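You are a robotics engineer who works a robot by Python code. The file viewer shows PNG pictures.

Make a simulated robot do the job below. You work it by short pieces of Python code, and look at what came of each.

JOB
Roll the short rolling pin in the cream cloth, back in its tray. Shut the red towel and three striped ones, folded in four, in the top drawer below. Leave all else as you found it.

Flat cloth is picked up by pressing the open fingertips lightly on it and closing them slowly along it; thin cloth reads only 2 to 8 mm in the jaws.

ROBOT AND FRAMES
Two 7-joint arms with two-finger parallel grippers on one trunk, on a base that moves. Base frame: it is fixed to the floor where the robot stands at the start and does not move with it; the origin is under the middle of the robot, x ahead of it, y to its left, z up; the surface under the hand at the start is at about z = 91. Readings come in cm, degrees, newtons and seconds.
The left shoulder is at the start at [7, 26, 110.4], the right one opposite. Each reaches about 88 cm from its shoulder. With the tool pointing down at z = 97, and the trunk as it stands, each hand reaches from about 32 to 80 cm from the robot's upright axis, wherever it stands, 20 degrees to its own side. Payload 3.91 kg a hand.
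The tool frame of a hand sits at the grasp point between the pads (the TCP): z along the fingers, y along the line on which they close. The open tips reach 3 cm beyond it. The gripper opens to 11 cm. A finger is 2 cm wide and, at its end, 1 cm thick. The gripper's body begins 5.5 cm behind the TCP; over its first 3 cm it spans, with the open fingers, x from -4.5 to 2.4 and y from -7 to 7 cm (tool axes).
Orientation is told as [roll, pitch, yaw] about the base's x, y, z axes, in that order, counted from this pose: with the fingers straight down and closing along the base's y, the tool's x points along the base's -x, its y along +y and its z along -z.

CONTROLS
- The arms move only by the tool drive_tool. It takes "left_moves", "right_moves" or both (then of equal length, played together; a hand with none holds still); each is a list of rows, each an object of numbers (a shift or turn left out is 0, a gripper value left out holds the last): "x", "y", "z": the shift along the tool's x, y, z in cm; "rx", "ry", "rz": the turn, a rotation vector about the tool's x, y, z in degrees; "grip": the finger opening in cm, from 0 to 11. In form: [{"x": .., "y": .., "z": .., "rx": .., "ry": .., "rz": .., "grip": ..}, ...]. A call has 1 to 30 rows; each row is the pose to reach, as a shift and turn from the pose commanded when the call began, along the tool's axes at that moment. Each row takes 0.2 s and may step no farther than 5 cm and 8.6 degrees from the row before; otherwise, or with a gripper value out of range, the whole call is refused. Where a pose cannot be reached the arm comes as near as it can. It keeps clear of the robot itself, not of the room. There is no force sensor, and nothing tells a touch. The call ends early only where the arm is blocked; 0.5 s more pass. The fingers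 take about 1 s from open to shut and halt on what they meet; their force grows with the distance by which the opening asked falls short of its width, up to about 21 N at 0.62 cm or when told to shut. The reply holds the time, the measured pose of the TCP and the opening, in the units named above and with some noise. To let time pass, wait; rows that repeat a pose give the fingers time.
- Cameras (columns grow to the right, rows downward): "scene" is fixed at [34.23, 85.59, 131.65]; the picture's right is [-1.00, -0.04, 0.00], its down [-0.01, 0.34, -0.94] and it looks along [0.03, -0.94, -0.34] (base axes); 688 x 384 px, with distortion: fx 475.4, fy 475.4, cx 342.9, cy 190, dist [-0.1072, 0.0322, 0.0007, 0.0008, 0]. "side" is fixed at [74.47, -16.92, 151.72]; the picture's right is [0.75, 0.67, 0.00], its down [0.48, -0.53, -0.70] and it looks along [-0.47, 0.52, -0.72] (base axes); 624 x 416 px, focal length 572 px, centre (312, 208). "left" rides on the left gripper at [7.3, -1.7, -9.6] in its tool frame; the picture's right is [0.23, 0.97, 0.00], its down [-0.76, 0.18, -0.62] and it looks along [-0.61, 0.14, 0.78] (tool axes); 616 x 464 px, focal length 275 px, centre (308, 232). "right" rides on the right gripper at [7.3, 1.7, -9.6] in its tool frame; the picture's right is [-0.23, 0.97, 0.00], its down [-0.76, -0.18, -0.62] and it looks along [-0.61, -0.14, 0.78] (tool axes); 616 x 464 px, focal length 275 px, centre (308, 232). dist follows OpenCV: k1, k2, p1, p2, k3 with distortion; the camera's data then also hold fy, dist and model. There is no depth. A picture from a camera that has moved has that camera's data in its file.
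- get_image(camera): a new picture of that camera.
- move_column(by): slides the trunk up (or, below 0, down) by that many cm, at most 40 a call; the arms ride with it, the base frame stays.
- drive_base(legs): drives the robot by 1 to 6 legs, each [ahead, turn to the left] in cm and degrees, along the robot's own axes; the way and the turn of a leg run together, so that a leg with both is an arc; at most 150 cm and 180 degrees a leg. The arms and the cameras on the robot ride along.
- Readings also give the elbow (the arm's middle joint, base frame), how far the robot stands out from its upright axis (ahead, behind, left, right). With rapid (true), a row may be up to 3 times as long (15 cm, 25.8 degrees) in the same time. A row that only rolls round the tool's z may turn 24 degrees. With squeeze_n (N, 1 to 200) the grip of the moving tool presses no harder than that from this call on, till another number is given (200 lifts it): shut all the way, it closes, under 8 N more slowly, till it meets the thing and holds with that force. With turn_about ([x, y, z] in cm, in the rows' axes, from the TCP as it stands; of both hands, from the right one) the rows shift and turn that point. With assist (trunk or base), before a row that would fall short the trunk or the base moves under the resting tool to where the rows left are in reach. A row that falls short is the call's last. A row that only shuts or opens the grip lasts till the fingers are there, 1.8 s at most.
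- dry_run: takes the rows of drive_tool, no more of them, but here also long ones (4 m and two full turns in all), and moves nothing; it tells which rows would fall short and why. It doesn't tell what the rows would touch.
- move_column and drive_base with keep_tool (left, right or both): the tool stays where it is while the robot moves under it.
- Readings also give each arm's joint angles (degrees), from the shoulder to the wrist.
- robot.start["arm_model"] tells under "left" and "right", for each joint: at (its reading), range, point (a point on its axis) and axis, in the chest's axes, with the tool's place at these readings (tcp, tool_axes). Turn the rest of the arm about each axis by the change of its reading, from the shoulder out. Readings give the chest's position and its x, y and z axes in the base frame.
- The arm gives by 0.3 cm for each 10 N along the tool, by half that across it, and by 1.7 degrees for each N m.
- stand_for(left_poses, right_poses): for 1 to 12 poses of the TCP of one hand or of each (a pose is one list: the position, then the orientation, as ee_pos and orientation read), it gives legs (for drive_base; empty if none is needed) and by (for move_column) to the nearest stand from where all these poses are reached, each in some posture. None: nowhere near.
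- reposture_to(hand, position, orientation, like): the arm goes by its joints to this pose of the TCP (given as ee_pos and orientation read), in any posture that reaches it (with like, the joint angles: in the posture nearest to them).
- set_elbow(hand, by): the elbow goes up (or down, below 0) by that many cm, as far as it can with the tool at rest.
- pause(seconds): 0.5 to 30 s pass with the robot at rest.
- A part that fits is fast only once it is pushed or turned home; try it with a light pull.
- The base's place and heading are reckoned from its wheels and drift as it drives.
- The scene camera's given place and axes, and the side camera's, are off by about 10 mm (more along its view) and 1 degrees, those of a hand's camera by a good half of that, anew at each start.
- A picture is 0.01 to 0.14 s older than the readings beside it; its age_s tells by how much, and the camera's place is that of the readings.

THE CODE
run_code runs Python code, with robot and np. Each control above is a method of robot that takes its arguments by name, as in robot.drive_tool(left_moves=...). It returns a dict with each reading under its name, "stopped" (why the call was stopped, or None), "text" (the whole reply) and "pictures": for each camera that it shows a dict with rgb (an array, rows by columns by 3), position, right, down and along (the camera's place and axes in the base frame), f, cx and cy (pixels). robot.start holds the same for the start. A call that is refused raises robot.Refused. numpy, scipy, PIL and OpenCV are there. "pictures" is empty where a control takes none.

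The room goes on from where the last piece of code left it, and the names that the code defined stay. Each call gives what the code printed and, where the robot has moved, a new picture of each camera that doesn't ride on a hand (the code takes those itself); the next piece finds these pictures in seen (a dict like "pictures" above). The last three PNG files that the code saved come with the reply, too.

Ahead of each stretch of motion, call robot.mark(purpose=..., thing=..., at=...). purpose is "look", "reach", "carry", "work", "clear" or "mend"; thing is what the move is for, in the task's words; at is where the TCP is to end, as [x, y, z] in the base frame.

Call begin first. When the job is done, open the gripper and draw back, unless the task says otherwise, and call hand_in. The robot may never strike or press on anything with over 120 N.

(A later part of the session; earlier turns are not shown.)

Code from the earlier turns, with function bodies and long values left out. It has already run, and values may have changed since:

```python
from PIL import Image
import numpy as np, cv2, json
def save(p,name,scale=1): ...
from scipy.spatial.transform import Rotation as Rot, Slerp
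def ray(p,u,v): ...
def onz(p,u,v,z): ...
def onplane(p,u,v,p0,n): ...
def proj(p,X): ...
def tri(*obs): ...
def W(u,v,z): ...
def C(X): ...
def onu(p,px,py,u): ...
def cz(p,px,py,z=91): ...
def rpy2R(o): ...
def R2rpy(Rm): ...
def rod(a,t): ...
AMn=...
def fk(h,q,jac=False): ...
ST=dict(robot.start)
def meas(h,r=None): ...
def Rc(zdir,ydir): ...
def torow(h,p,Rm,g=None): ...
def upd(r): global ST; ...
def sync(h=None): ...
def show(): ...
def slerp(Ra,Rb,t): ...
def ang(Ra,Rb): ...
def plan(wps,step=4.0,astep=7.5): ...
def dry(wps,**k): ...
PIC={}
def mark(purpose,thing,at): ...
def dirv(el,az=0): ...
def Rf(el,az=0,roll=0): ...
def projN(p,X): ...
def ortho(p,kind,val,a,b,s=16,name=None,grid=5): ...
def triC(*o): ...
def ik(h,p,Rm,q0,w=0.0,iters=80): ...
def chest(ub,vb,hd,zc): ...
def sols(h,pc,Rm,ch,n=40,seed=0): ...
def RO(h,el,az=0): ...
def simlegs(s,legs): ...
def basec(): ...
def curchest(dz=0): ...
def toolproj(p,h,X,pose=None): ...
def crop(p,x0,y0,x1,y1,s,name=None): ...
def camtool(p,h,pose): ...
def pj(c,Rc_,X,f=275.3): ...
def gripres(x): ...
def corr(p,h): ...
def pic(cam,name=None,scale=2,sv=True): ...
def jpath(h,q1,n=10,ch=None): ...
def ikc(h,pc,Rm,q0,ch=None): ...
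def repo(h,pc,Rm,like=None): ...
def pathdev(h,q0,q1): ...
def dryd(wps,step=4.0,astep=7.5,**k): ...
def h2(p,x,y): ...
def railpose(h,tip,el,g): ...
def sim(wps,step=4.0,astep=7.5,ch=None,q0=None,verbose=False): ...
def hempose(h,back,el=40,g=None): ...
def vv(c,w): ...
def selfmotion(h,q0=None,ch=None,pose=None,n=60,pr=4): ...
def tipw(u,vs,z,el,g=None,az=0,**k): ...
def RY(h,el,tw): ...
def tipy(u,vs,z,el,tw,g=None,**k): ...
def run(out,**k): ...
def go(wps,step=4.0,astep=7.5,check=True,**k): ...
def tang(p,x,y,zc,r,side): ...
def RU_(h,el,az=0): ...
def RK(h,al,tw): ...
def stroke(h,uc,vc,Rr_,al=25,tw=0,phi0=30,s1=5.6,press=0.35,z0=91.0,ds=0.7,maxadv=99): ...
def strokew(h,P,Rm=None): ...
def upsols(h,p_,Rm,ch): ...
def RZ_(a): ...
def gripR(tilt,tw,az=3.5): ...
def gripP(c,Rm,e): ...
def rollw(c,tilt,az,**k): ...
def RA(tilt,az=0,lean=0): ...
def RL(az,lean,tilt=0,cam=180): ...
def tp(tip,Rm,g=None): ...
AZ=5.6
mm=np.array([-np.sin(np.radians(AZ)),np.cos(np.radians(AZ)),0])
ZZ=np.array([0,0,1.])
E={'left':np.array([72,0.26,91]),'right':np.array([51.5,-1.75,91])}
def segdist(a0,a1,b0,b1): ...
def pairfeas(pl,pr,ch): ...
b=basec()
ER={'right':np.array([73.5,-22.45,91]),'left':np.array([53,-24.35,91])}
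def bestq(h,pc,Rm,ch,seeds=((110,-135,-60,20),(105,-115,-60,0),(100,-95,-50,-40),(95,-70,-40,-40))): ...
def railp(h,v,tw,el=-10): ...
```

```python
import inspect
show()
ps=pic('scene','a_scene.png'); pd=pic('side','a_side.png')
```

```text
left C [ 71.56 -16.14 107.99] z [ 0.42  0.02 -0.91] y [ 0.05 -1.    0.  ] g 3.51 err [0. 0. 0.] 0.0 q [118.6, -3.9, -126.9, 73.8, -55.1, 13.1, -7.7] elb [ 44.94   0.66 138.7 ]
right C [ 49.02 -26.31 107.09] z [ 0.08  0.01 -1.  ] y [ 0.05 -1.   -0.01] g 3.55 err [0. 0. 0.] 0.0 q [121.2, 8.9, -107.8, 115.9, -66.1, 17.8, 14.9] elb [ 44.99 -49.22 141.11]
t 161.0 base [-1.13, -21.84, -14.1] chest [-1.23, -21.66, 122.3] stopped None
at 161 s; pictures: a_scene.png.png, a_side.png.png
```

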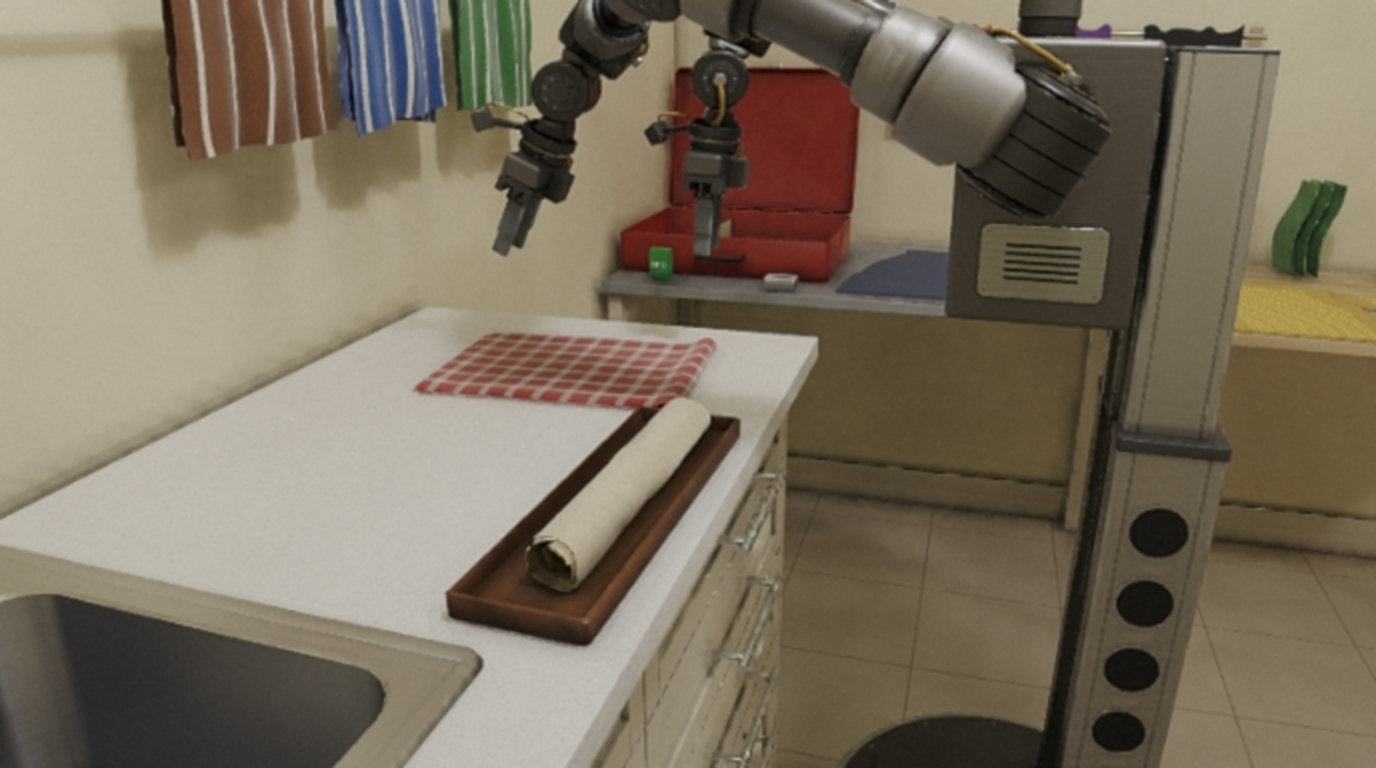

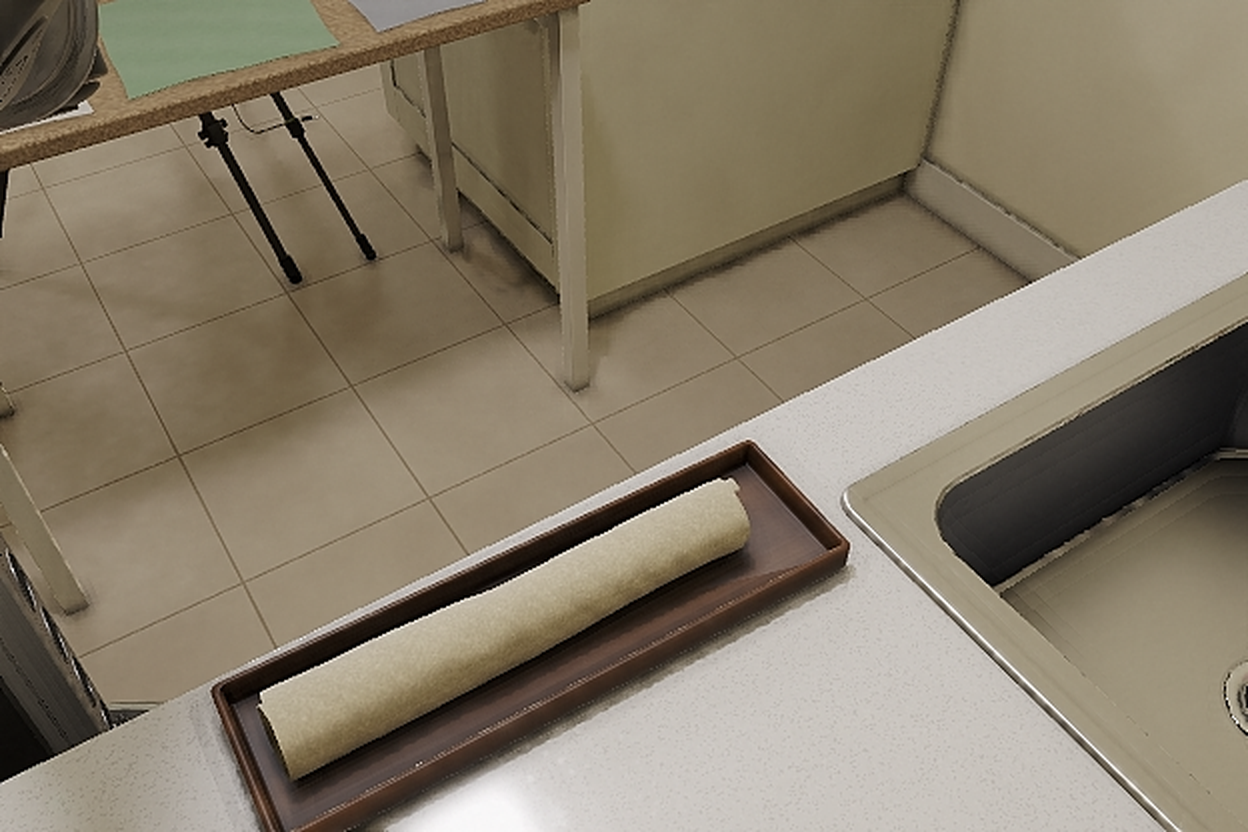

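```python
pl=pic('left','bL'); pr=pic('right','bR')
ortho(pl,'top',91.3,(-36,10),(38,88),16,'bLo')
print(AMn['left']['rg'], AMn['right']['rg'])
```

```text
[[ -66.  170.]
 [ -23.  147.]
 [-147.  147.]
 [   2.  144.]
 [ -84.   84.]
 [-115.  115.]
 [-172.  172.]] [[ -66.  170.]
 [ -23.  147.]
 [-147.  147.]
 [   2.  144.]
 [ -84.   84.]
 [-115.  115.]
 [-172.  172.]]
at 161 s; pictures: bL.png, bR.png, bLo.png
```

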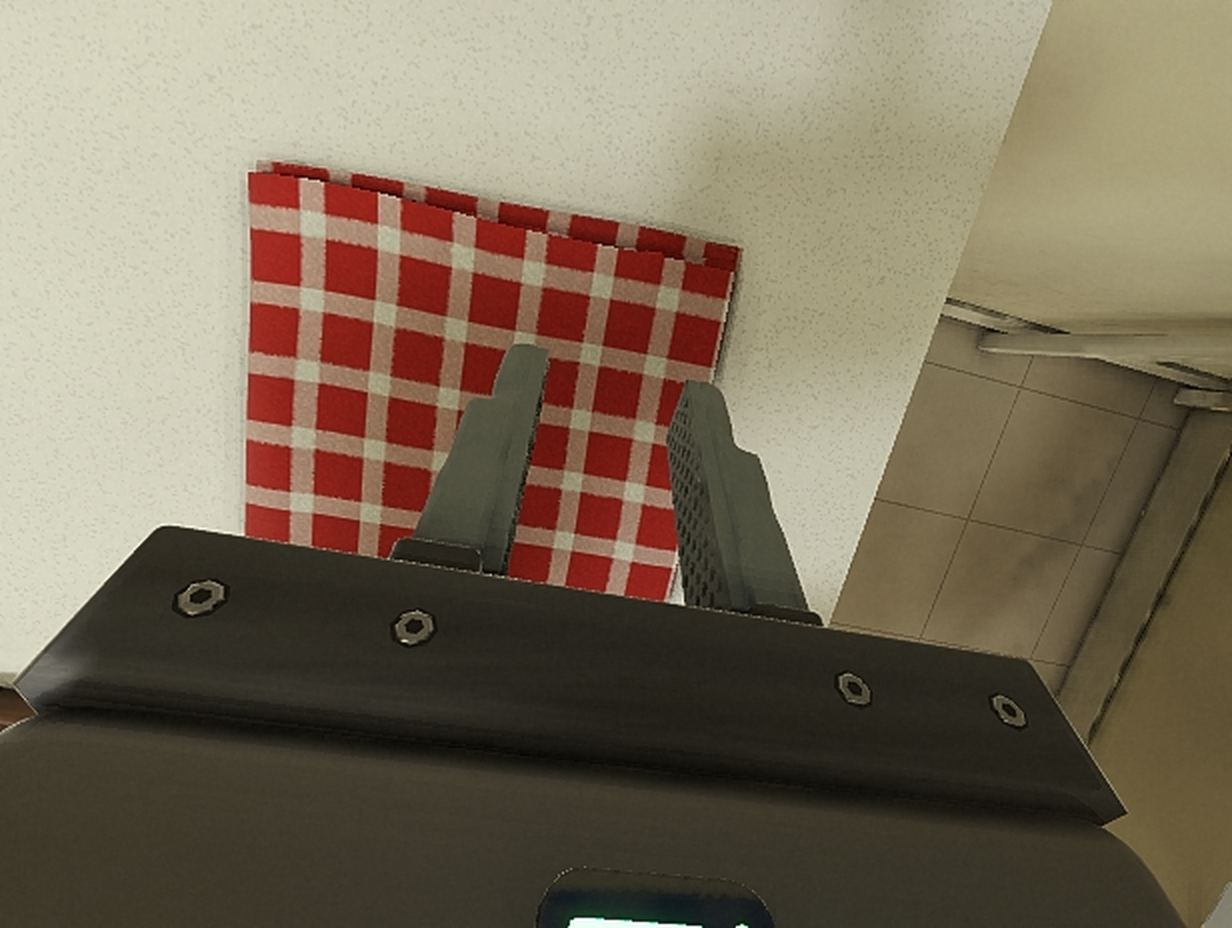

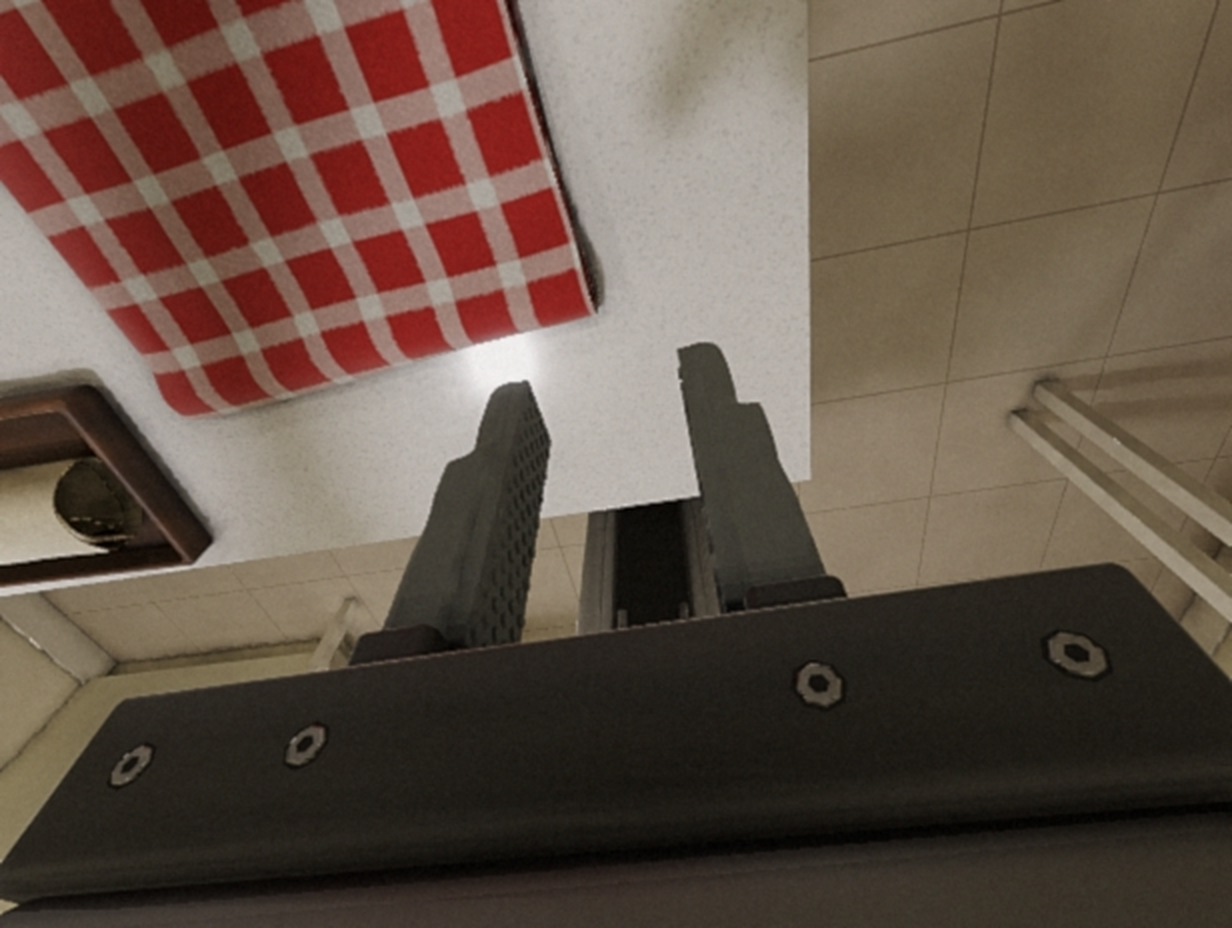

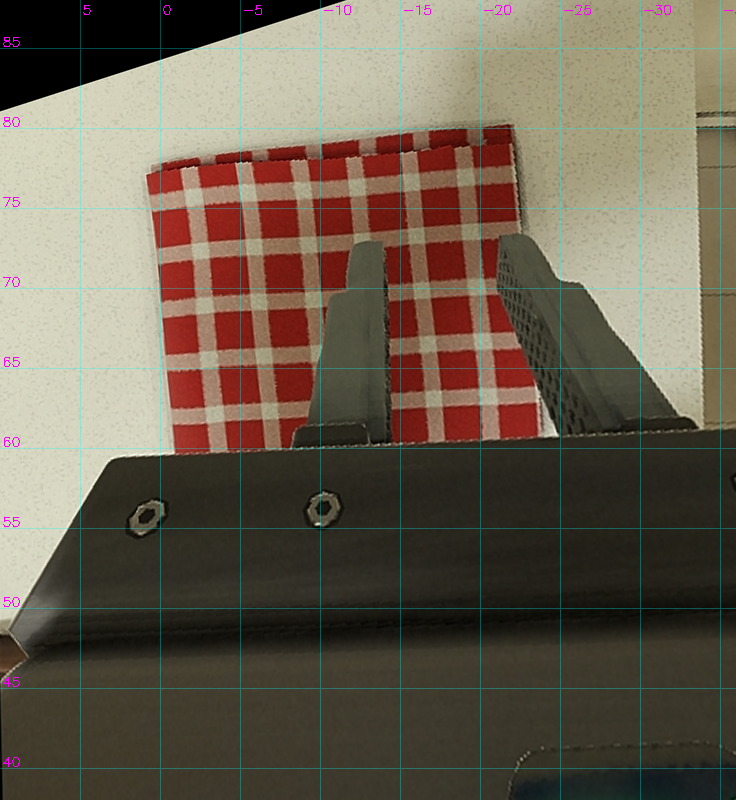

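```python
print(list(PIC.keys()))
print({k:v for k,v in ST.items() if k not in('text',)})
ims=[ortho(p,'top',0,(-130,90),(-130,50),3,None,20) for p in (PIC['bR'],ps,pd)]
Image.fromarray(np.hstack(ims)).save('floor.png')
for k,p in PIC.items():
    if 'along' in p: print(k,C(p['position']).round(),C(p['along']).round(2))
```

```text
88, 181],
        [193, 187, 180],
        [192, 187, 179],
        ...,
        [100,  68,  49],
        [101,  70,  52],
        [ 98,  66,  48]],

       [[192, 185, 180],
        [194, 187, 180],
        [193, 186, 180],
        ...,
        [ 98,  66,  46],
        [101,  69,  51],
        [100,  69,  52]],

       [[193, 188, 181],
        [194, 187, 182],
        [191, 186, 180],
        ...,
        [101,  71,  50],
        [104,  71,  51],
        [ 99,  67,  48]],

       ...,

       [[ 52,  47,  40],
        [ 53,  47,  40],
        [ 52,  46,  38],
        ...,
        [ 60,  55,  49],
        [ 62,  55,  50],
        [ 61,  54,  48]],

       [[ 54,  47,  41],
        [ 55,  49,  42],
        [ 54,  47,  41],
        ...,
        [ 63,  58,  50],
        [ 63,  57,  49],
        [ 62,  56,  49]],

       [[ 59,  54,  47],
        [ 57,  51,  46],
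        [ 56,  48,  44],
        ...,
        [ 62,  56,  51],
        [ 59,  53,  47],
        [ 64,  56,  50]]], shape=(464, 616, 3), dtype=uint8)}, 'left': {'position': array([ 39.97,  38.76, 124.54]), 'right': array([-0.23,  0.97, -0.  ]), 'down': array([0.76, 0.18, 0.62]), 'along': array([ 0.61,  0.14, -0.78]), 'f': 275.3, 'cx': 308.0, 'cy': 232.0, 'age_s': 0.08, 'rgb': array([[[205, 188, 126],
        [211, 192, 130],
        [211, 192, 131],
        ...,
        [141, 129,  96],
        [140, 129,  97],
        [140, 129,  97]],

       [[205, 187, 124],
        [205, 187, 124],
        [206, 187, 125],
        ...,
        [141, 130,  97],
        [141, 130,  98],
        [140, 129,  98]],

       [[204, 185, 122],
        [206, 187, 124],
        [204, 185, 124],
        ...,
        [140, 129,  96],
        [141, 129,  98],
        [141, 128,  97]],

       ...,

       [[ 47,  42,  32],
        [ 46,  42,  32],
        [ 45,  41,  31],
        ...,
        [158, 149, 114],
        [156, 148, 112],
        [157, 149, 113]],

       [[ 50,  44,  34],
        [ 46,  42,  33],
        [ 45,  41,  31],
        ...,
        [157, 148, 112],
        [156, 148, 112],
        [155, 147, 111]],

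       [[ 45,  40,  31],
        [ 45,  41,  33],
        [ 45,  40,  31],
        ...,
        [159, 151, 115],
        [157, 150, 114],
        [154, 147, 111]]], shape=(464, 616, 3), dtype=uint8)}, 'side': {'position': array([ 74.47, -16.92, 151.72]), 'right': array([0.75, 0.67, 0.  ]), 'down': array([ 0.48, -0.53, -0.7 ]), 'along': array([-0.47,  0.52, -0.72]), 'f': 571.5, 'cx': 312.0, 'cy': 208.0, 'age_s': 0.08, 'rgb': array([[[ 94,  89,  83],
        [ 94,  88,  82],
        [ 94,  89,  83],
        ...,
        [160, 150, 128],
        [161, 151, 128],
        [163, 154, 131]],

       [[ 94,  88,  82],
        [ 93,  87,  81],
        [ 92,  88,  81],
        ...,
        [160, 151, 128],
        [161, 151, 128],
        [161, 150, 128]],

       [[ 92,  86,  80],
        [ 95,  89,  83],
        [ 93,  88,  82],
        ...,
        [162, 152, 129],
        [161, 151, 128],
        [160, 150, 127]],

       ...,

       [[196, 191, 183],
        [198, 193, 187],
        [199, 194, 188],
        ...,
        [154, 143, 119],
        [152, 141, 117],
        [158, 148, 124]],

       [[198, 192, 185],
        [197, 191, 185],
        [193, 187, 181],
        ...,
        [156, 145, 121],
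        [154, 144, 119],
        [154, 144, 119]],

       [[199, 194, 187],
        [189, 183, 177],
        [189, 182, 177],
        ...,
        [155, 144, 120],
        [154, 145, 120],
        [152, 144, 119]]], shape=(416, 624, 3), dtype=uint8)}}, 'arm_model': {'left': {'at': [-23.19, 146.72, 32.53, 93.95, -79.82, 49.66, 127.09], 'range': [[-66.0, 170.0], [-23.0, 147.0], [-147.0, 147.0], [2.0, 144.0], [-84.0, 84.0], [-115.0, 115.0], [-172.0, 172.0]], 'point': [[6.98, 18.76, 0.01], [6.98, 26.0, 0.01], [10.72, 32.23, 8.74], [22.2, 45.36, 28.91], [43.51, 35.68, 28.64], [47.08, 40.39, 23.63], [47.09, 40.39, 18.13]], 'axis': [[0.0, -1.0, -0.0002], [0.9193, 0.0001, -0.3936], [-0.329, -0.5486, -0.7686], [0.3123, 0.7049, -0.6369], [-0.3896, -0.5164, -0.7626], [-0.7976, 0.6032, -0.001], [-0.0011, 0.0001, 1.0]], 'slides': [False, False, False, False, False, False, False], 'tcp': [47.1, 40.39, 4.63], 'tool_axes': [[-1.0, 0.0001, -0.0011], [0.0001, 1.0, -0.0001], [0.0011, -0.0001, -1.0]]}, 'right': {'at': [146.71, 2.06, -120.45, 97.92, -53.48, 52.32, -172.53], 'range': [[-66.0, 170.0], [-23.0, 147.0], [-147.0, 147.0], [2.0, 144.0], [-84.0, 84.0], [-115.0, 115.0], [-172.0, 172.0]], 'point': [[6.98, -18.8, 0.01], [6.98, -26.03, 0.0], [13.21, -26.44, 9.49], [29.1, -24.73, 30.83], [39.35, -4.55, 24.83], [45.45, -3.75, 20.1], [45.46, -3.76, 14.6]], 'axis': [[0.0, -1.0, -0.0002], [0.836, 0.0001, -0.5488], [0.5484, -0.0361, 0.8354], [-0.7106, 0.5064, 0.4884], [0.6039, 0.0829, 0.7927], [-0.1328, 0.9911, -0.0025], [0.0023, -0.0022, -1.0]], 'slides': [False, False, False, False, False, False, False], 'tcp': [45.49, -3.79, 1.1], 'tool_axes': [[-1.0, -0.0029, -0.0023], [-0.0029, 1.0, -0.0022], [0.0023, -0.0022, -1.0]]}}, "left joints allow a turn about the tool's z of": [170.0, -190.0], "right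 joints allow a turn about the tool's z of": [160.0, -190.0], 'right hand out of reach, approached as far as the arm can': 'row 16 (row 16: joint 3 at its end (1 is at the shoulder); short by 0.5 cm and 1.0 degrees)', 'left hand out of reach, approached as far as the arm can': 'row 16 (row 16: joint 3 at its end (1 is at the shoulder); short by 0.5 cm and 1.0 degrees)'}
l1 [ 44.  42. 121.] [ 0.84 -0.04  0.54]
l2 [ 56.  57. 141.] [ 0.8  -0.28  0.53]
r2 [ 40.  26. 140.] [ 0.61 -0.16 -0.78]
S1 [ 10.  92. 132.] [ 0.28 -0.9  -0.34]
D1 [ 76.   3. 152.] [-0.59  0.38 -0.72]
r3 [ 64.  17. 143.] [ 0.79  0.61 -0.  ]
l3 [ 63.  55. 143.] [ 0.79 -0.61 -0.01]
l4 [ 76.  55. 140.] [ 0.79 -0.61  0.  ]
r4 [ 77.  17. 140.] [0.8  0.61 0.01]
l5 [ 72.  55. 141.] [ 0.8  -0.61  0.  ]
r5 [ 73.  17. 141.] [0.79 0.61 0.01]
l6 [ 67.  55. 117.] [ 0.72 -0.61  0.33]
r6 [ 68.  17. 117.] [0.72 0.61 0.34]
l7 [ 74.  56. 112.] [ 0.55 -0.6   0.58]
r7 [ 75.  17. 112.] [0.54 0.61 0.58]
l8 [ 78.  56. 115.] [ 0.55 -0.6   0.58]
r8 [ 79.  17. 116.] [0.54 0.61 0.58]
l9 [ 60.  56. 126.] [ 0.77 -0.6   0.21]
r9 [ 60.  17. 126.] [0.77 0.61 0.21]
l10 [ 49.  56. 137.] [ 0.57 -0.73 -0.38]
r10 [ 50.  13. 136.] [ 0.52  0.79 -0.32]
l11 [ 43.  45. 103.] [ 0.51 -0.6  -0.61]
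r11 [ 43.   6. 102.] [ 0.51  0.6  -0.61]
l12 [ 48.  52. 116.] [ 0.13 -0.6  -0.79]
r12 [ 38.  14. 114.] [ 0.14  0.61 -0.78]
l13 [ 49.  52. 116.] [ 0.13 -0.6  -0.79]
r13 [ 59.  19. 104.] [ 0.14  0.61 -0.78]
l14 [ 50.  43. 107.] [ 0.14 -0.61 -0.78]
r14 [ 49.   9. 106.] [ 0.14  0.61 -0.78]
l15 [ 51.  43. 104.] [ 0.14 -0.61 -0.78]
r15 [ 51.   9. 103.] [ 0.14  0.61 -0.78]
l16 [ 65.  43. 108.] [-0.09 -0.6  -0.79]
r16 [ 64.   9. 108.] [-0.08  0.61 -0.79]
l17 [ 64.  43. 112.] [ 0.27 -0.61 -0.75]
r17 [ 64.   9. 111.] [ 0.27  0.61 -0.74]
r18 [ 56.  21. 110.] [ 0.28  0.34 -0.9 ]
r19 [ 67.  21. 105.] [ 0.27  0.34 -0.9 ]
l19 [ 65.  58. 116.] [ 0.21 -0.6  -0.77]
r20 [ 57.  22. 109.] [ 0.41  0.31 -0.86]
l20 [ 65.  58. 115.] [ 0.21 -0.6  -0.77]
r21 [ 69.  25. 105.] [ 0.44  0.3  -0.84]
l21 [ 65.  58. 115.] [ 0.21 -0.6  -0.77]
r22 [ 62.  24. 108.] [ 0.49  0.25 -0.83]
l22 [ 65.  58. 115.] [ 0.21 -0.6  -0.77]
l23 [ 65.  58. 115.] [ 0.21 -0.61 -0.77]
r24 [ 68.  25. 108.] [ 0.51  0.2  -0.84]
l24 [ 65.  58. 115.] [ 0.21 -0.6  -0.77]
l25 [ 65.  58. 116.] [ 0.21 -0.6  -0.77]
r25 [ 80.  26. 105.] [ 0.51  0.2  -0.84]
l26 [ 65.  58. 115.] [ 0.21 -0.6  -0.77]
r26 [ 75.  16. 104.] [ 0.39  0.81 -0.44]
r27 [ 77.  17. 100.] [ 0.42  0.79 -0.45]
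r28 [ 74.  17. 101.] [ 0.42  0.79 -0.45]
r29 [ 53.  13. 107.] [ 0.2   0.78 -0.6 ]
l29 [ 65.  58. 115.] [ 0.21 -0.6  -0.77]
r30 [ 35.  12. 102.] [ 0.33  0.78 -0.54]
l31 [ 74. -14. 120.] [-0.21 -0.15 -0.97]
r31 [ 55. -28. 116.] [-0.55  0.12 -0.83]
a_scene.png [ 10.  92. 132.] [ 0.28 -0.9  -0.34]
a_side.png [ 76.   3. 152.] [-0.59  0.38 -0.72]
bL [ 74. -14. 120.] [-0.21 -0.15 -0.97]
bR [ 55. -28. 116.] [-0.55  0.12 -0.83]
at 161 s; pictures: floor.png
```

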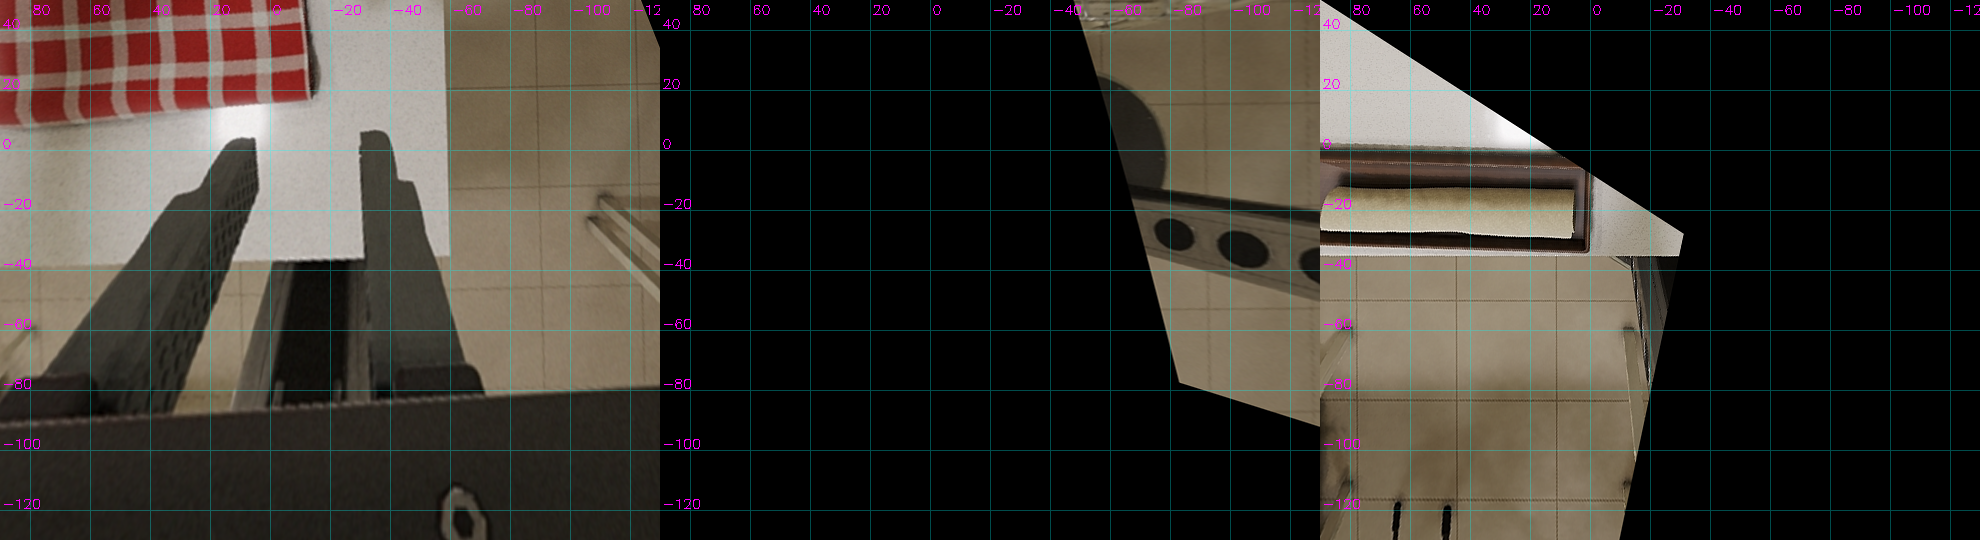

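```python
print({k:v for k,v in ST.items() if 'stand' in k or 'extent' in k or 'out' in k})
for xy in [(577,388),(75,610),(452,248)]: print('foot',cz(pd,xy[0]/2,xy[1]/2,0).round(1))
for z in (72,75,78): print(z,[cz(pd,x/2,y/2,z).round(1) for x,y in [(0,152),(300,70),(560,0)]])
print([cz(pd,565/2,15/2,z).round(1) for z in (66,70,72,75)])
def onv(p,px,py,v):
    o=C(p['position']);a=cz(p,px,py,o[2]-50) if True else None
    d=a-o;return o+d*(v-o[1])/d[1]
for xy in [(1165,300),(1130,330),(1105,400),(1075,550),(1045,750),(950,310),(1280,200)]:
    print(xy,[onv(ps,xy[0]/2,xy[1]/2,v).round(1) for v in (-10,-15,-21)])
Image.fromarray(pd['rgb'][:, :200]).resize((600,1248),Image.LANCZOS).save('c1.png')
```

```text
{'stands out': [71.0, 28.0, 32.0, 36.0], "left joints allow a turn about the tool's z of": [170.0, -190.0], "right joints allow a turn about the tool's z of": [160.0, -190.0], 'right hand out of reach, approached as far as the arm can': 'row 16 (row 16: joint 3 at its end (1 is at the shoulder); short by 0.5 cm and 1.0 degrees)', 'left hand out of reach, approached as far as the arm can': 'row 16 (row 16: joint 3 at its end (1 is at the shoulder); short by 0.5 cm and 1.0 degrees)'}
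foot [-59.5  80.3   0. ]
foot [-59.4 -13.1   0. ]
foot [-111.4   80.     0. ]
72 [array([-70.9,   4.8,  72. ]), array([-69.9,  44.2,  72. ]), array([-68.5,  85.2,  72. ])]
75 [array([-65.4,   4.7,  75. ]), array([-64.4,  42.7,  75. ]), array([-63.1,  82.2,  75. ])]
78 [array([-59.8,   4.7,  78. ]), array([-58.9,  41.2,  78. ]), array([-57.6,  79.1,  78. ])]
[array([-74.5,  89.4,  66. ]), array([-67.5,  85.4,  70. ]), array([-63.9,  83.4,  72. ]), array([-58.7,  80.4,  75. ])]
(1165, 300) [array([ -8.7, -10. , 107.5]), array([ -9.6, -15. , 106.3]), array([-10.7, -21. , 104.9])]
(1130, 330) [array([ -5.7, -10. , 104.1]), array([ -6.5, -15. , 102.7]), array([ -7.5, -21. , 101.1])]
(1105, 400) [array([ -4.4, -10. ,  96.2]), array([ -5.1, -15. ,  94.4]), array([ -5.9, -21. ,  92.3])]
(1075, 550) [array([ -3.8, -10. ,  77.9]), array([ -4.5, -15. ,  75.3]), array([ -5.3, -21. ,  72.1])]
(1045, 750) [array([ -4.5, -10. ,  49.6]), array([ -5.2, -15. ,  45.5]), array([ -6.1, -21. ,  40.7])]
(950, 310) [array([ 12.7, -10. , 104.5]), array([ 12.8, -15. , 103.2]), array([ 12.9, -21. , 101.6])]
(1280, 200) [array([-17.7, -10. , 118.3]), array([-19.1, -15. , 117.7]), array([-20.7, -21. , 116.9])]
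at 161 s; pictures: c1.png
```

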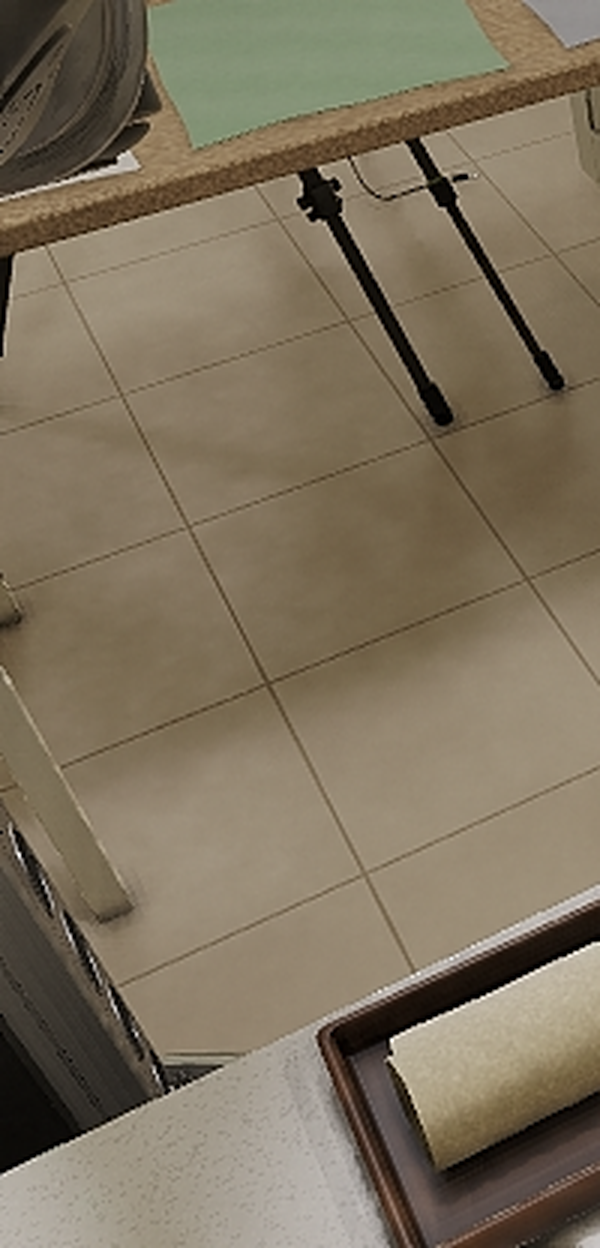

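```python
def track(h,poses,ch,q0,n=6):
    "follow poses by IK from q0; returns min margin, max err, list of points, q"
    o,Rb=ch;m=AMn[h];q=np.array(q0,float);mg=999;em=0;P=[];Q=[]
    for (p0,R0),(p1,R1) in zip(poses[:-1],poses[1:]):
        k=max(2,int(np.linalg.norm(np.array(p1)-p0)/4),int(ang(R0,R1)/8))
        for i in range(1,k+1):
            t=i/k;p=np.array(p0)*(1-t)+np.array(p1)*t;Rm=slerp(R0,R1,t)
            q,e=ikc(h,p,Rm,q,ch);em=max(em,e);mg=min(mg,np.minimum(q-m['rg'][:,0],m['rg'][:,1]-q).min())
            P.append(np.vstack([[C(o+Rb@x) for x in fk(h,q)[2]],p]))
        Q.append(q.round())
    return mg,em,np.array(P),Q
def carried(h,ch):
    "pose of the hand after the base has gone to ch, joints unchanged"
    p,Rm,_=fk(h,np.array(ST[h+'_joint angles'],float));return C(ch[0]+ch[1]@p),ch[1]@Rm
H=np.array([34,-0.5,81.5])
for zc in (116,122,128):
  for hd in (0,15,30):
    for ub,vb in ((-20,-22),(-20,-28)):
        ch=chest(ub,vb,hd,zc);out=[]
        for e2 in (-40,-70):
            ps_=[carried('left',ch),(H+[-14,0,14],RO('left',-40)),(H-1.5*dirv(-30),RO('left',-30)),(H+[-15,0,0]-1.5*dirv((e2-30)/2),RO('left',(e2-30)/2)),(H+[-33,0,0]-1.5*dirv(e2),RO('left',e2))]
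            mg,em,P,Q=track('left',ps_,ch,ST['left_joint angles']);out.append('%3.0f %4.1f %s'%(mg,em,Q[-1].astype(int)))
        print(zc,hd,ub,vb,' | '.join(out))
```

```text
116 0 -20 -22   0 24.5 [ -14   37  -51  144  -77 -115   40] |   0 41.5 [ 137  -23 -147  144    4  -77  132]
116 0 -20 -28   0 39.3 [   3   55  -75  144  -72 -115   59] |   0 39.3 [  73   60 -146  144    4  -96   21]
116 15 -20 -22   0  7.6 [  32   35  -98  144  -48 -115   37] |   0 12.7 [  96  -23 -147  144  -84  -58  172]
116 15 -20 -28   0 10.5 [ -44   18  -23  144   24  -57 -105] |   0 21.8 [ 109  -23 -147  144  -50  -73  155]
116 30 -20 -22   0  4.2 [  60   20 -122  144  -30 -109   37] |   0  4.1 [ 104  -22 -135  144  -64  -48  135]
116 30 -20 -28   0  6.4 [ -20   16  -44  144   52  -71 -132] |   0  4.5 [ 102   -3 -138  144  -58  -51  111]
122 0 -20 -22   0 17.2 [  -6   36  -64  144  -84 -115   59] |   0 17.2 [  24   49  -96  144   -2 -105    6]
122 0 -20 -28   0 30.4 [   2   49  -75  144  -84 -115   74] |   0 30.4 [  68   47 -147  144  -10  -92   44]
122 15 -20 -22   0  4.6 [  42   28 -118  144  -51 -115   59] |   0  3.2 [ -31  -19    1  144  -38 -101  -82]
122 15 -20 -28   0  6.4 [ -13   41  -79  144   79  -39 -111] |   0 21.9 [  99  -23 -147  144  -36  -75  138]
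122 30 -20 -22   0  3.7 [  70    2 -147  140  -27 -109   64] |   2  0.0 [  84  -13 -132  142  -82  -52  130]
122 30 -20 -28   0  0.0 [  18   37 -105  142   84  -51 -105] |   2  0.0 [  84    7 -129  142  -74  -54  104]
128 0 -20 -22   0 21.2 [  31   32 -122  134  -54 -115   79] |   0 21.2 [ 18  49 -89 143 -16 -95  15]
128 0 -20 -28   0 25.0 [  24   43 -111  135  -75 -115   90] |   0 25.0 [  58   45 -137  144  -29  -87   60]
128 15 -20 -22   0  6.7 [  -6   33  -92  132   84  -35 -103] |   0  6.7 [-17  23 -35 138 -20 -93 -44]
128 15 -20 -28   0  2.6 [   5   44 -103  133   84  -36  -90] |   0 12.6 [  81   -7 -147  142  -56  -74  129]
128 30 -20 -22   0  0.0 [  17   28 -111  128   84  -47  -97] |   0  0.0 [  70   -1 -127  131  -84  -58  109]
128 30 -20 -28   0  0.0 [  34   34 -130  129   84  -47  -79] |  11  0.0 [  73   16 -127  132  -63  -59   80]
at 161 s; pictures: none, as the robot has not moved
```

```python
def RH(el,tw=0): return RO('left',el)@Rot.from_euler('y',tw,degrees=True).as_matrix()
print(C(RH(-30,20)[:,2]))
res=[]
for zc in (122,132):
  for hd in (25,40,55):
    for ub,vb in ((-20,-28),(-16,-34),(-12,-40),(-18,-42),(-4,-44)):
        ch=chest(ub,vb,hd,zc);out=[]
        for e2,tw in ((-30,0),(-60,0),(-30,20),(-60,20)):
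            def hp(du,el): Rm=RH(el,tw);return (H+[du,0,0]-1.5*C(Rm[:,2]),Rm)
            ps_=[carried('left',ch),(H+[-14,0,10],RH(-35,tw)),hp(0,-30),hp(-15,(e2-30)/2),hp(-33,e2)]
            mg,em,P,Q=track('left',ps_,ch,ST['left_joint angles']);out.append('%3.0f %4.1f'%(mg,em))
        print(zc,hd,ub,vb,' | '.join(out),Q[2].astype(int),Q[-1].astype(int))
```

```text
[ 0.81  0.34 -0.47]
122 25 -20 -28   0  0.0 |   0 13.4 |   0 18.0 |   0 10.2 [  88  -23 -147  115  -84  -52  143] [  80  -23 -147  144  -84  -44  172]
122 25 -16 -34   5  0.0 |   0  2.5 |   0 11.0 |   0 27.7 [  88  -22 -147  125  -84  -58  160] [  69   29 -147  144   10 -107   16]
122 25 -12 -40   7  0.0 |   0  1.2 |   0 17.1 |   0 17.1 [  77   35 -134  130  -15  -87   32] [  70   45 -144  144  -21  -99   34]
122 25 -18 -42  12  0.0 |   5  0.0 |   0  7.3 |   0  6.8 [  76   33 -119  120  -49  -76   55] [-18  34 -15 143 -18 -86 -57]
122 25 -4 -44   2  0.0 |   1  0.0 |   0 16.0 |   0  4.1 [  68   44 -123  137  -67  -94   73] [  66   52 -147  144  -57 -106   68]
122 40 -20 -28   0  0.0 |   7  0.0 |   0  1.7 |   0 11.2 [  77  -12 -121  102  -84  -64   96] [  85  -23 -147  135  -84  -45  161]
122 40 -16 -34  10  0.0 |   4  0.0 |   0  2.0 |   0 13.0 [  82   -6 -129  112  -77  -67   98] [  84  -23 -147  142  -84  -55  172]
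122 40 -12 -40  12  0.0 |   5  0.0 |   0  9.0 |   0  0.2 [  79   17 -124  119  -47  -75   55] [-13  28 -23 142 -20 -86 -68]
122 40 -18 -42  13  0.0 |  13  0.0 |   0  0.0 |   0  0.0 [  84   14 -128  109  -33  -64   45] [  86    5 -142  135  -84  -66  111]
122 40 -4 -44  11  0.0 |   4  0.0 |   0 19.3 |   0 19.3 [  69   31 -147  128   76  -71  -57] [ -15   44  -49  144   69  -73 -132]
122 55 -20 -28   0  0.0 |   5  0.0 |   0  0.9 |   0  0.9 [ 56  -5 -97  96 -36 -76   7] [   7    2  -48  125  -57 -103  -36]
122 55 -16 -34   8  0.0 |  15  0.0 |   0  2.9 |   0  0.0 [  79   -7 -122  102  -46  -64   51] [  88  -21 -141  131  -84  -58  116]
122 55 -12 -40  14  0.0 |  15  0.0 |   0  0.0 |   0  0.0 [  82    4 -127  108  -27  -63   33] [  82    6 -130  133  -84  -67   89]
122 55 -18 -42  16  0.0 |  18  0.0 |   0  0.0 |   8  0.0 [  82    1 -124   96  -27  -53   30] [  83   11 -122  123  -63  -59   57]
122 55 -4 -44  17  0.0 |  12  0.0 |   0  0.0 |   6  0.0 [  73   26 -123  118    0  -65   -6] [  77   44 -131  138  -15  -70   -2]
132 25 -20 -28   0  0.0 |   0  0.0 |   0  8.3 |   0  8.3 [  59    6 -115   97  -76  -82   83] [   8   26  -59  123  -73 -104   24]
132 25 -16 -34   0  0.0 |   9  0.0 |   0 16.6 |   0 16.6 [  66   18 -131  109  -28  -84   50] [  48   37 -121  129  -30  -97   32]
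132 25 -12 -40   6  0.0 |  13  0.0 |   0 10.6 |   0 10.6 [  57   27 -147  109   79  -74  -44] [  -6   44  -76  129   84  -58 -112]
132 25 -18 -42   8  0.0 |  10  0.0 |   0  7.5 |   0  7.5 [  69   29 -140  105   18  -71    8] [  23   46 -103  124   84  -69  -93]
132 25 -4 -44   6  0.0 |  13  0.0 |   0 18.7 |   0 18.7 [  64   23 -144  116  -84  -97  116] [  51   42 -141  129  -75 -105   93]
132 40 -20 -28   0  0.0 |  15  0.0 |   0  1.0 |   0  0.0 [  67   -7 -129   90  -43  -70   57] [ 18  16 -67 115 -81 -99  24]
132 40 -16 -34   0  0.0 |  12  0.0 |   0  0.2 |   0  0.0 [  71    3 -135   99  -23  -73   43] [  45   30 -105  122  -45  -88   24]
132 40 -12 -40   8  0.0 |  12  0.0 |   0  9.1 |   0  9.1 [  69   17 -141  104   17  -70    4] [  40   37 -127  123   84  -71  -88]
132 40 -18 -42   8  0.0 |  15  0.0 |   0  0.0 |   4  0.0 [  73   11 -138   94   -5  -61   25] [  71   27 -137  118  -20  -73   27]
132 40 -4 -44  12  0.0 |  11  0.0 |   0  0.0 |   0  0.0 [  62   29 -147  110   56  -64  -33] [  48   46 -147  126   80  -60  -72]
132 55 -20 -28   0  0.5 |   0  0.5 |   0  8.3 |   0  8.3 [  48   -5 -112   81    6  -66  -22] [  42   14 -108  111   -2  -86  -26]
132 55 -16 -34   2  0.0 |  11  0.0 |   0  0.2 |   0  0.2 [  68   -7 -133   88  -13  -62   23] [  55   16 -113  114  -47  -78   25]
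132 55 -12 -40   9  0.0 |  16  0.0 |   0  0.0 |   5  0.0 [  71    2 -138   93    0  -59   14] [  73   17 -142  118  -11  -70   15]
132 55 -18 -42   6  0.0 |   6  0.0 |   0  0.0 |   1  0.0 [  70   -2 -133   81   -7  -50   16] [  73   14 -132  109  -27  -62   23]
132 55 -4 -44  13  0.0 |  13  0.0 |   0  0.0 |   0  0.0 [  67   18 -138  102   23  -57  -14] [  67   36 -147  121   33  -62  -34]
at 161 s; pictures: none, as the robot has not moved
```

```python
def armdist(A,B):
    A=A[3:];B=B[3:]
    return min(segdist(A[i],A[i+1],B[j],B[j+1]) for i in range(4) for j in range(4))
for leg in ([-25,50],[-26,54],[-27,48]):
    b=simlegs(basec(),[leg]);ch=chest(*b,122.3);print(b.round(1),carried('left',ch)[0].round(),carried('right',ch)[0].round())
    for e2,tw in ((-30,0),(-45,0),(-55,0),(-35,-10),(-55,-10)):
        def hp(du,el): Rm=RH(el,tw);return (H+[du,0,0]-1.5*C(Rm[:,2]),Rm)
        ps_=[carried('left',ch),(H+[-14,0,10],RH(-35,tw)),hp(0,-30),hp(-15,(e2-30)/2),hp(-33,e2)]
        mg,em,P,Q=track('left',ps_,ch,ST['left_joint angles'])
        qr=np.array(ST['right_joint angles'],float);pr_,Rr_=carried('right',ch);PR=np.vstack([[C(ch[0]+ch[1]@x) for x in fk('right',qr)[2]],pr_])
        print('  ',e2,tw,'%3.0f %4.1f'%(mg,em),Q[2].astype(int),Q[-1].astype(int),'dist %.0f'%min(armdist(p,PR) for p in P),'elb',P[:,3].min(0).round())
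# red pinch
cn=np.array([51,-13.25,94.2]);cf=np.array([73.4,-11.1,94.2])
for zc in (122,132):
  for ub,vb,hd in ((4.7,-21.4,1),(4.7,-21.4,10),(2,-24,5),(0,-24,5),(0,-26,10)):
    ch=chest(ub,vb,hd,zc)
    print(zc,ub,vb,hd,[(tl,tr,pairfeas((cf,RL(5.6,0,tl)),(cn,RL(5.6,0,tr)),ch)) for tl,tr in((0,0),(10,0),(15,10),(20,10))])
```

```text
[-17.  -32.1  51.3] [ 22.  23. 108.] [ 15.  -1. 107.]
   -30 0   4  0.0 [  71   11 -131  105   26  -46  -12] [  59   30 -143  128   62  -40  -56] dist 8 elb [-29.  13. 103.]
   -45 0  12  0.0 [  74   10 -125  106    4  -48    2] [  68   30 -134  132   24  -58  -26] dist 8 elb [-27.  13. 108.]
   -55 0  12  0.0 [  75   10 -120  106  -10  -47   12] [  78   22 -127  132  -24  -58   24] dist 8 elb [-21.  13. 108.]
   -35 -10  17  0.0 [  68   17 -120  103   10  -31  -10] [  62   39 -129  127   24  -34  -34] dist 9 elb [-34.  14. 106.]
   -55 -10  15  0.0 [  73   14 -117  103   -9  -32    6] [  77   30 -124  129  -18  -42   11] dist 9 elb [-25.  14. 107.]
[-17.3 -33.2  55.3] [ 18.  24. 108.] [ 13.  -0. 107.]
   -30 0   6  0.0 [  71    8 -129  101   20  -42   -9] [  63   29 -141  125   51  -40  -47] dist 6 elb [-32.  10. 105.]
   -45 0  14  0.0 [  74    7 -123  102    1  -43    3] [  73   27 -133  129   12  -54  -14] dist 6 elb [-29.  10. 108.]
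   -55 0  14  0.0 [  75    6 -120  101  -12  -42   11] [  80   20 -126  128  -25  -52   22] dist 6 elb [-23.  10. 108.]
   -35 -10  16  0.0 [  69   13 -119   98    6  -26   -8] [  65   36 -128  124   18  -31  -28] dist 7 elb [-35.  11. 107.]
   -55 -10  16  0.0 [  74   10 -116   98  -11  -26    5] [  78   27 -123  125  -20  -36   12] dist 7 elb [-27.  11. 107.]
[-19.  -32.6  49.3] [ 22.  21. 108.] [ 15.  -3. 107.]
   -30 0   4  0.0 [  72   11 -131  103   24  -46   -8] [  60   29 -143  127   62  -42  -54] dist 8 elb [-28.  12. 103.]
   -45 0  13  0.0 [  74   10 -125  104    3  -47    5] [  70   29 -134  131   21  -58  -20] dist 8 elb [-26.  12. 108.]
   -55 0  13  0.0 [  76   10 -120  104  -11  -45   14] [  79   22 -126  131  -26  -57   27] dist 8 elb [-20.  12. 108.]
   -35 -10  18  0.0 [  69   17 -120  101    9  -30   -8] [  63   39 -129  126   25  -35  -32] dist 9 elb [-33.  13. 106.]
   -55 -10  16  0.0 [  74   14 -117  101   -9  -30    7] [  78   30 -124  128  -19  -41   13] dist 9 elb [-25.  13. 107.]
122 4.7 -21.4 1 [(0, 0, (2, 10, 6)), (10, 0, (16, 10, 11)), (15, 10, (18, 10, 14)), (20, 10, (19, 10, 15))]
122 4.7 -21.4 10 [(0, 0, (None, 18, None)), (10, 0, (None, 18, None)), (15, 10, (4, 18, 9)), (20, 10, (10, 18, 11))]
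122 2 -24 5 [(0, 0, (None, 10, None)), (10, 0, (3, 10, 4)), (15, 10, (13, 10, 9)), (20, 10, (18, 10, 11))]
122 0 -24 5 [(0, 0, (None, 10, None)), (10, 0, (None, 10, None)), (15, 10, (3, 10, 5)), (20, 10, (13, 10, 8))]
122 0 -26 10 [(0, 0, (None, 13, None)), (10, 0, (None, 13, None)), (15, 10, (None, 14, None)), (20, 10, (2, 14, 3))]
132 4.7 -21.4 1 [(0, 0, (None, 10, None)), (10, 0, (17, 10, 10)), (15, 10, (21, 10, 13)), (20, 10, (24, 10, 13))]
132 4.7 -21.4 10 [(0, 0, (None, 19, None)), (10, 0, (None, 19, None)), (15, 10, (None, 17, None)), (20, 10, (5, 17, 8))]
132 2 -24 5 [(0, 0, (None, 11, None)), (10, 0, (None, 11, None)), (15, 10, (6, 12, 5)), (20, 10, (15, 12, 9))]
132 0 -24 5 [(0, 0, (None, 10, None)), (10, 0, (None, 10, None)), (15, 10, (None, 11, None)), (20, 10, (4, 11, 4))]
132 0 -26 10 [(0, 0, (None, 11, None)), (10, 0, (None, 11, None)), (15, 10, (None, 12, None)), (20, 10, (None, 12, None))]
at 161 s; pictures: none, as the robot has not moved
```

```python
mark('reach','top drawer',H)
r=upd(robot.drive_base(legs=[[-26,52]]));sync();print(basec());show()
pl=pic('left','d1L');pr=pic('right','d1R')
```

```text
[-17.81 -32.61  51.6 ]
left C [ 20.94  22.32 107.95] z [ 0.26  0.34 -0.91] y [ 0.8 -0.6  0. ] g 3.51 err [0. 0. 0.] 0.0 q [118.6, -3.9, -126.9, 73.9, -55.2, 13.0, -7.7] elb [ -8.93  12.48 138.7 ]
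right C [ 14.45  -1.56 107.09] z [ 0.04  0.07 -1.  ] y [ 0.8  -0.6  -0.01] g 3.55 err [0. 0. 0.] 0.0 q [121.2, 8.9, -107.8, 115.9, -66.1, 17.8, 14.9] elb [ 29.6  -19.33 141.1 ]
t 164.4 base [-25.83, -26.71, 36.2] chest [-25.82, -26.64, 122.3] stopped None
at 164 s; pictures: scene, side, d1L.png, d1R.png
```

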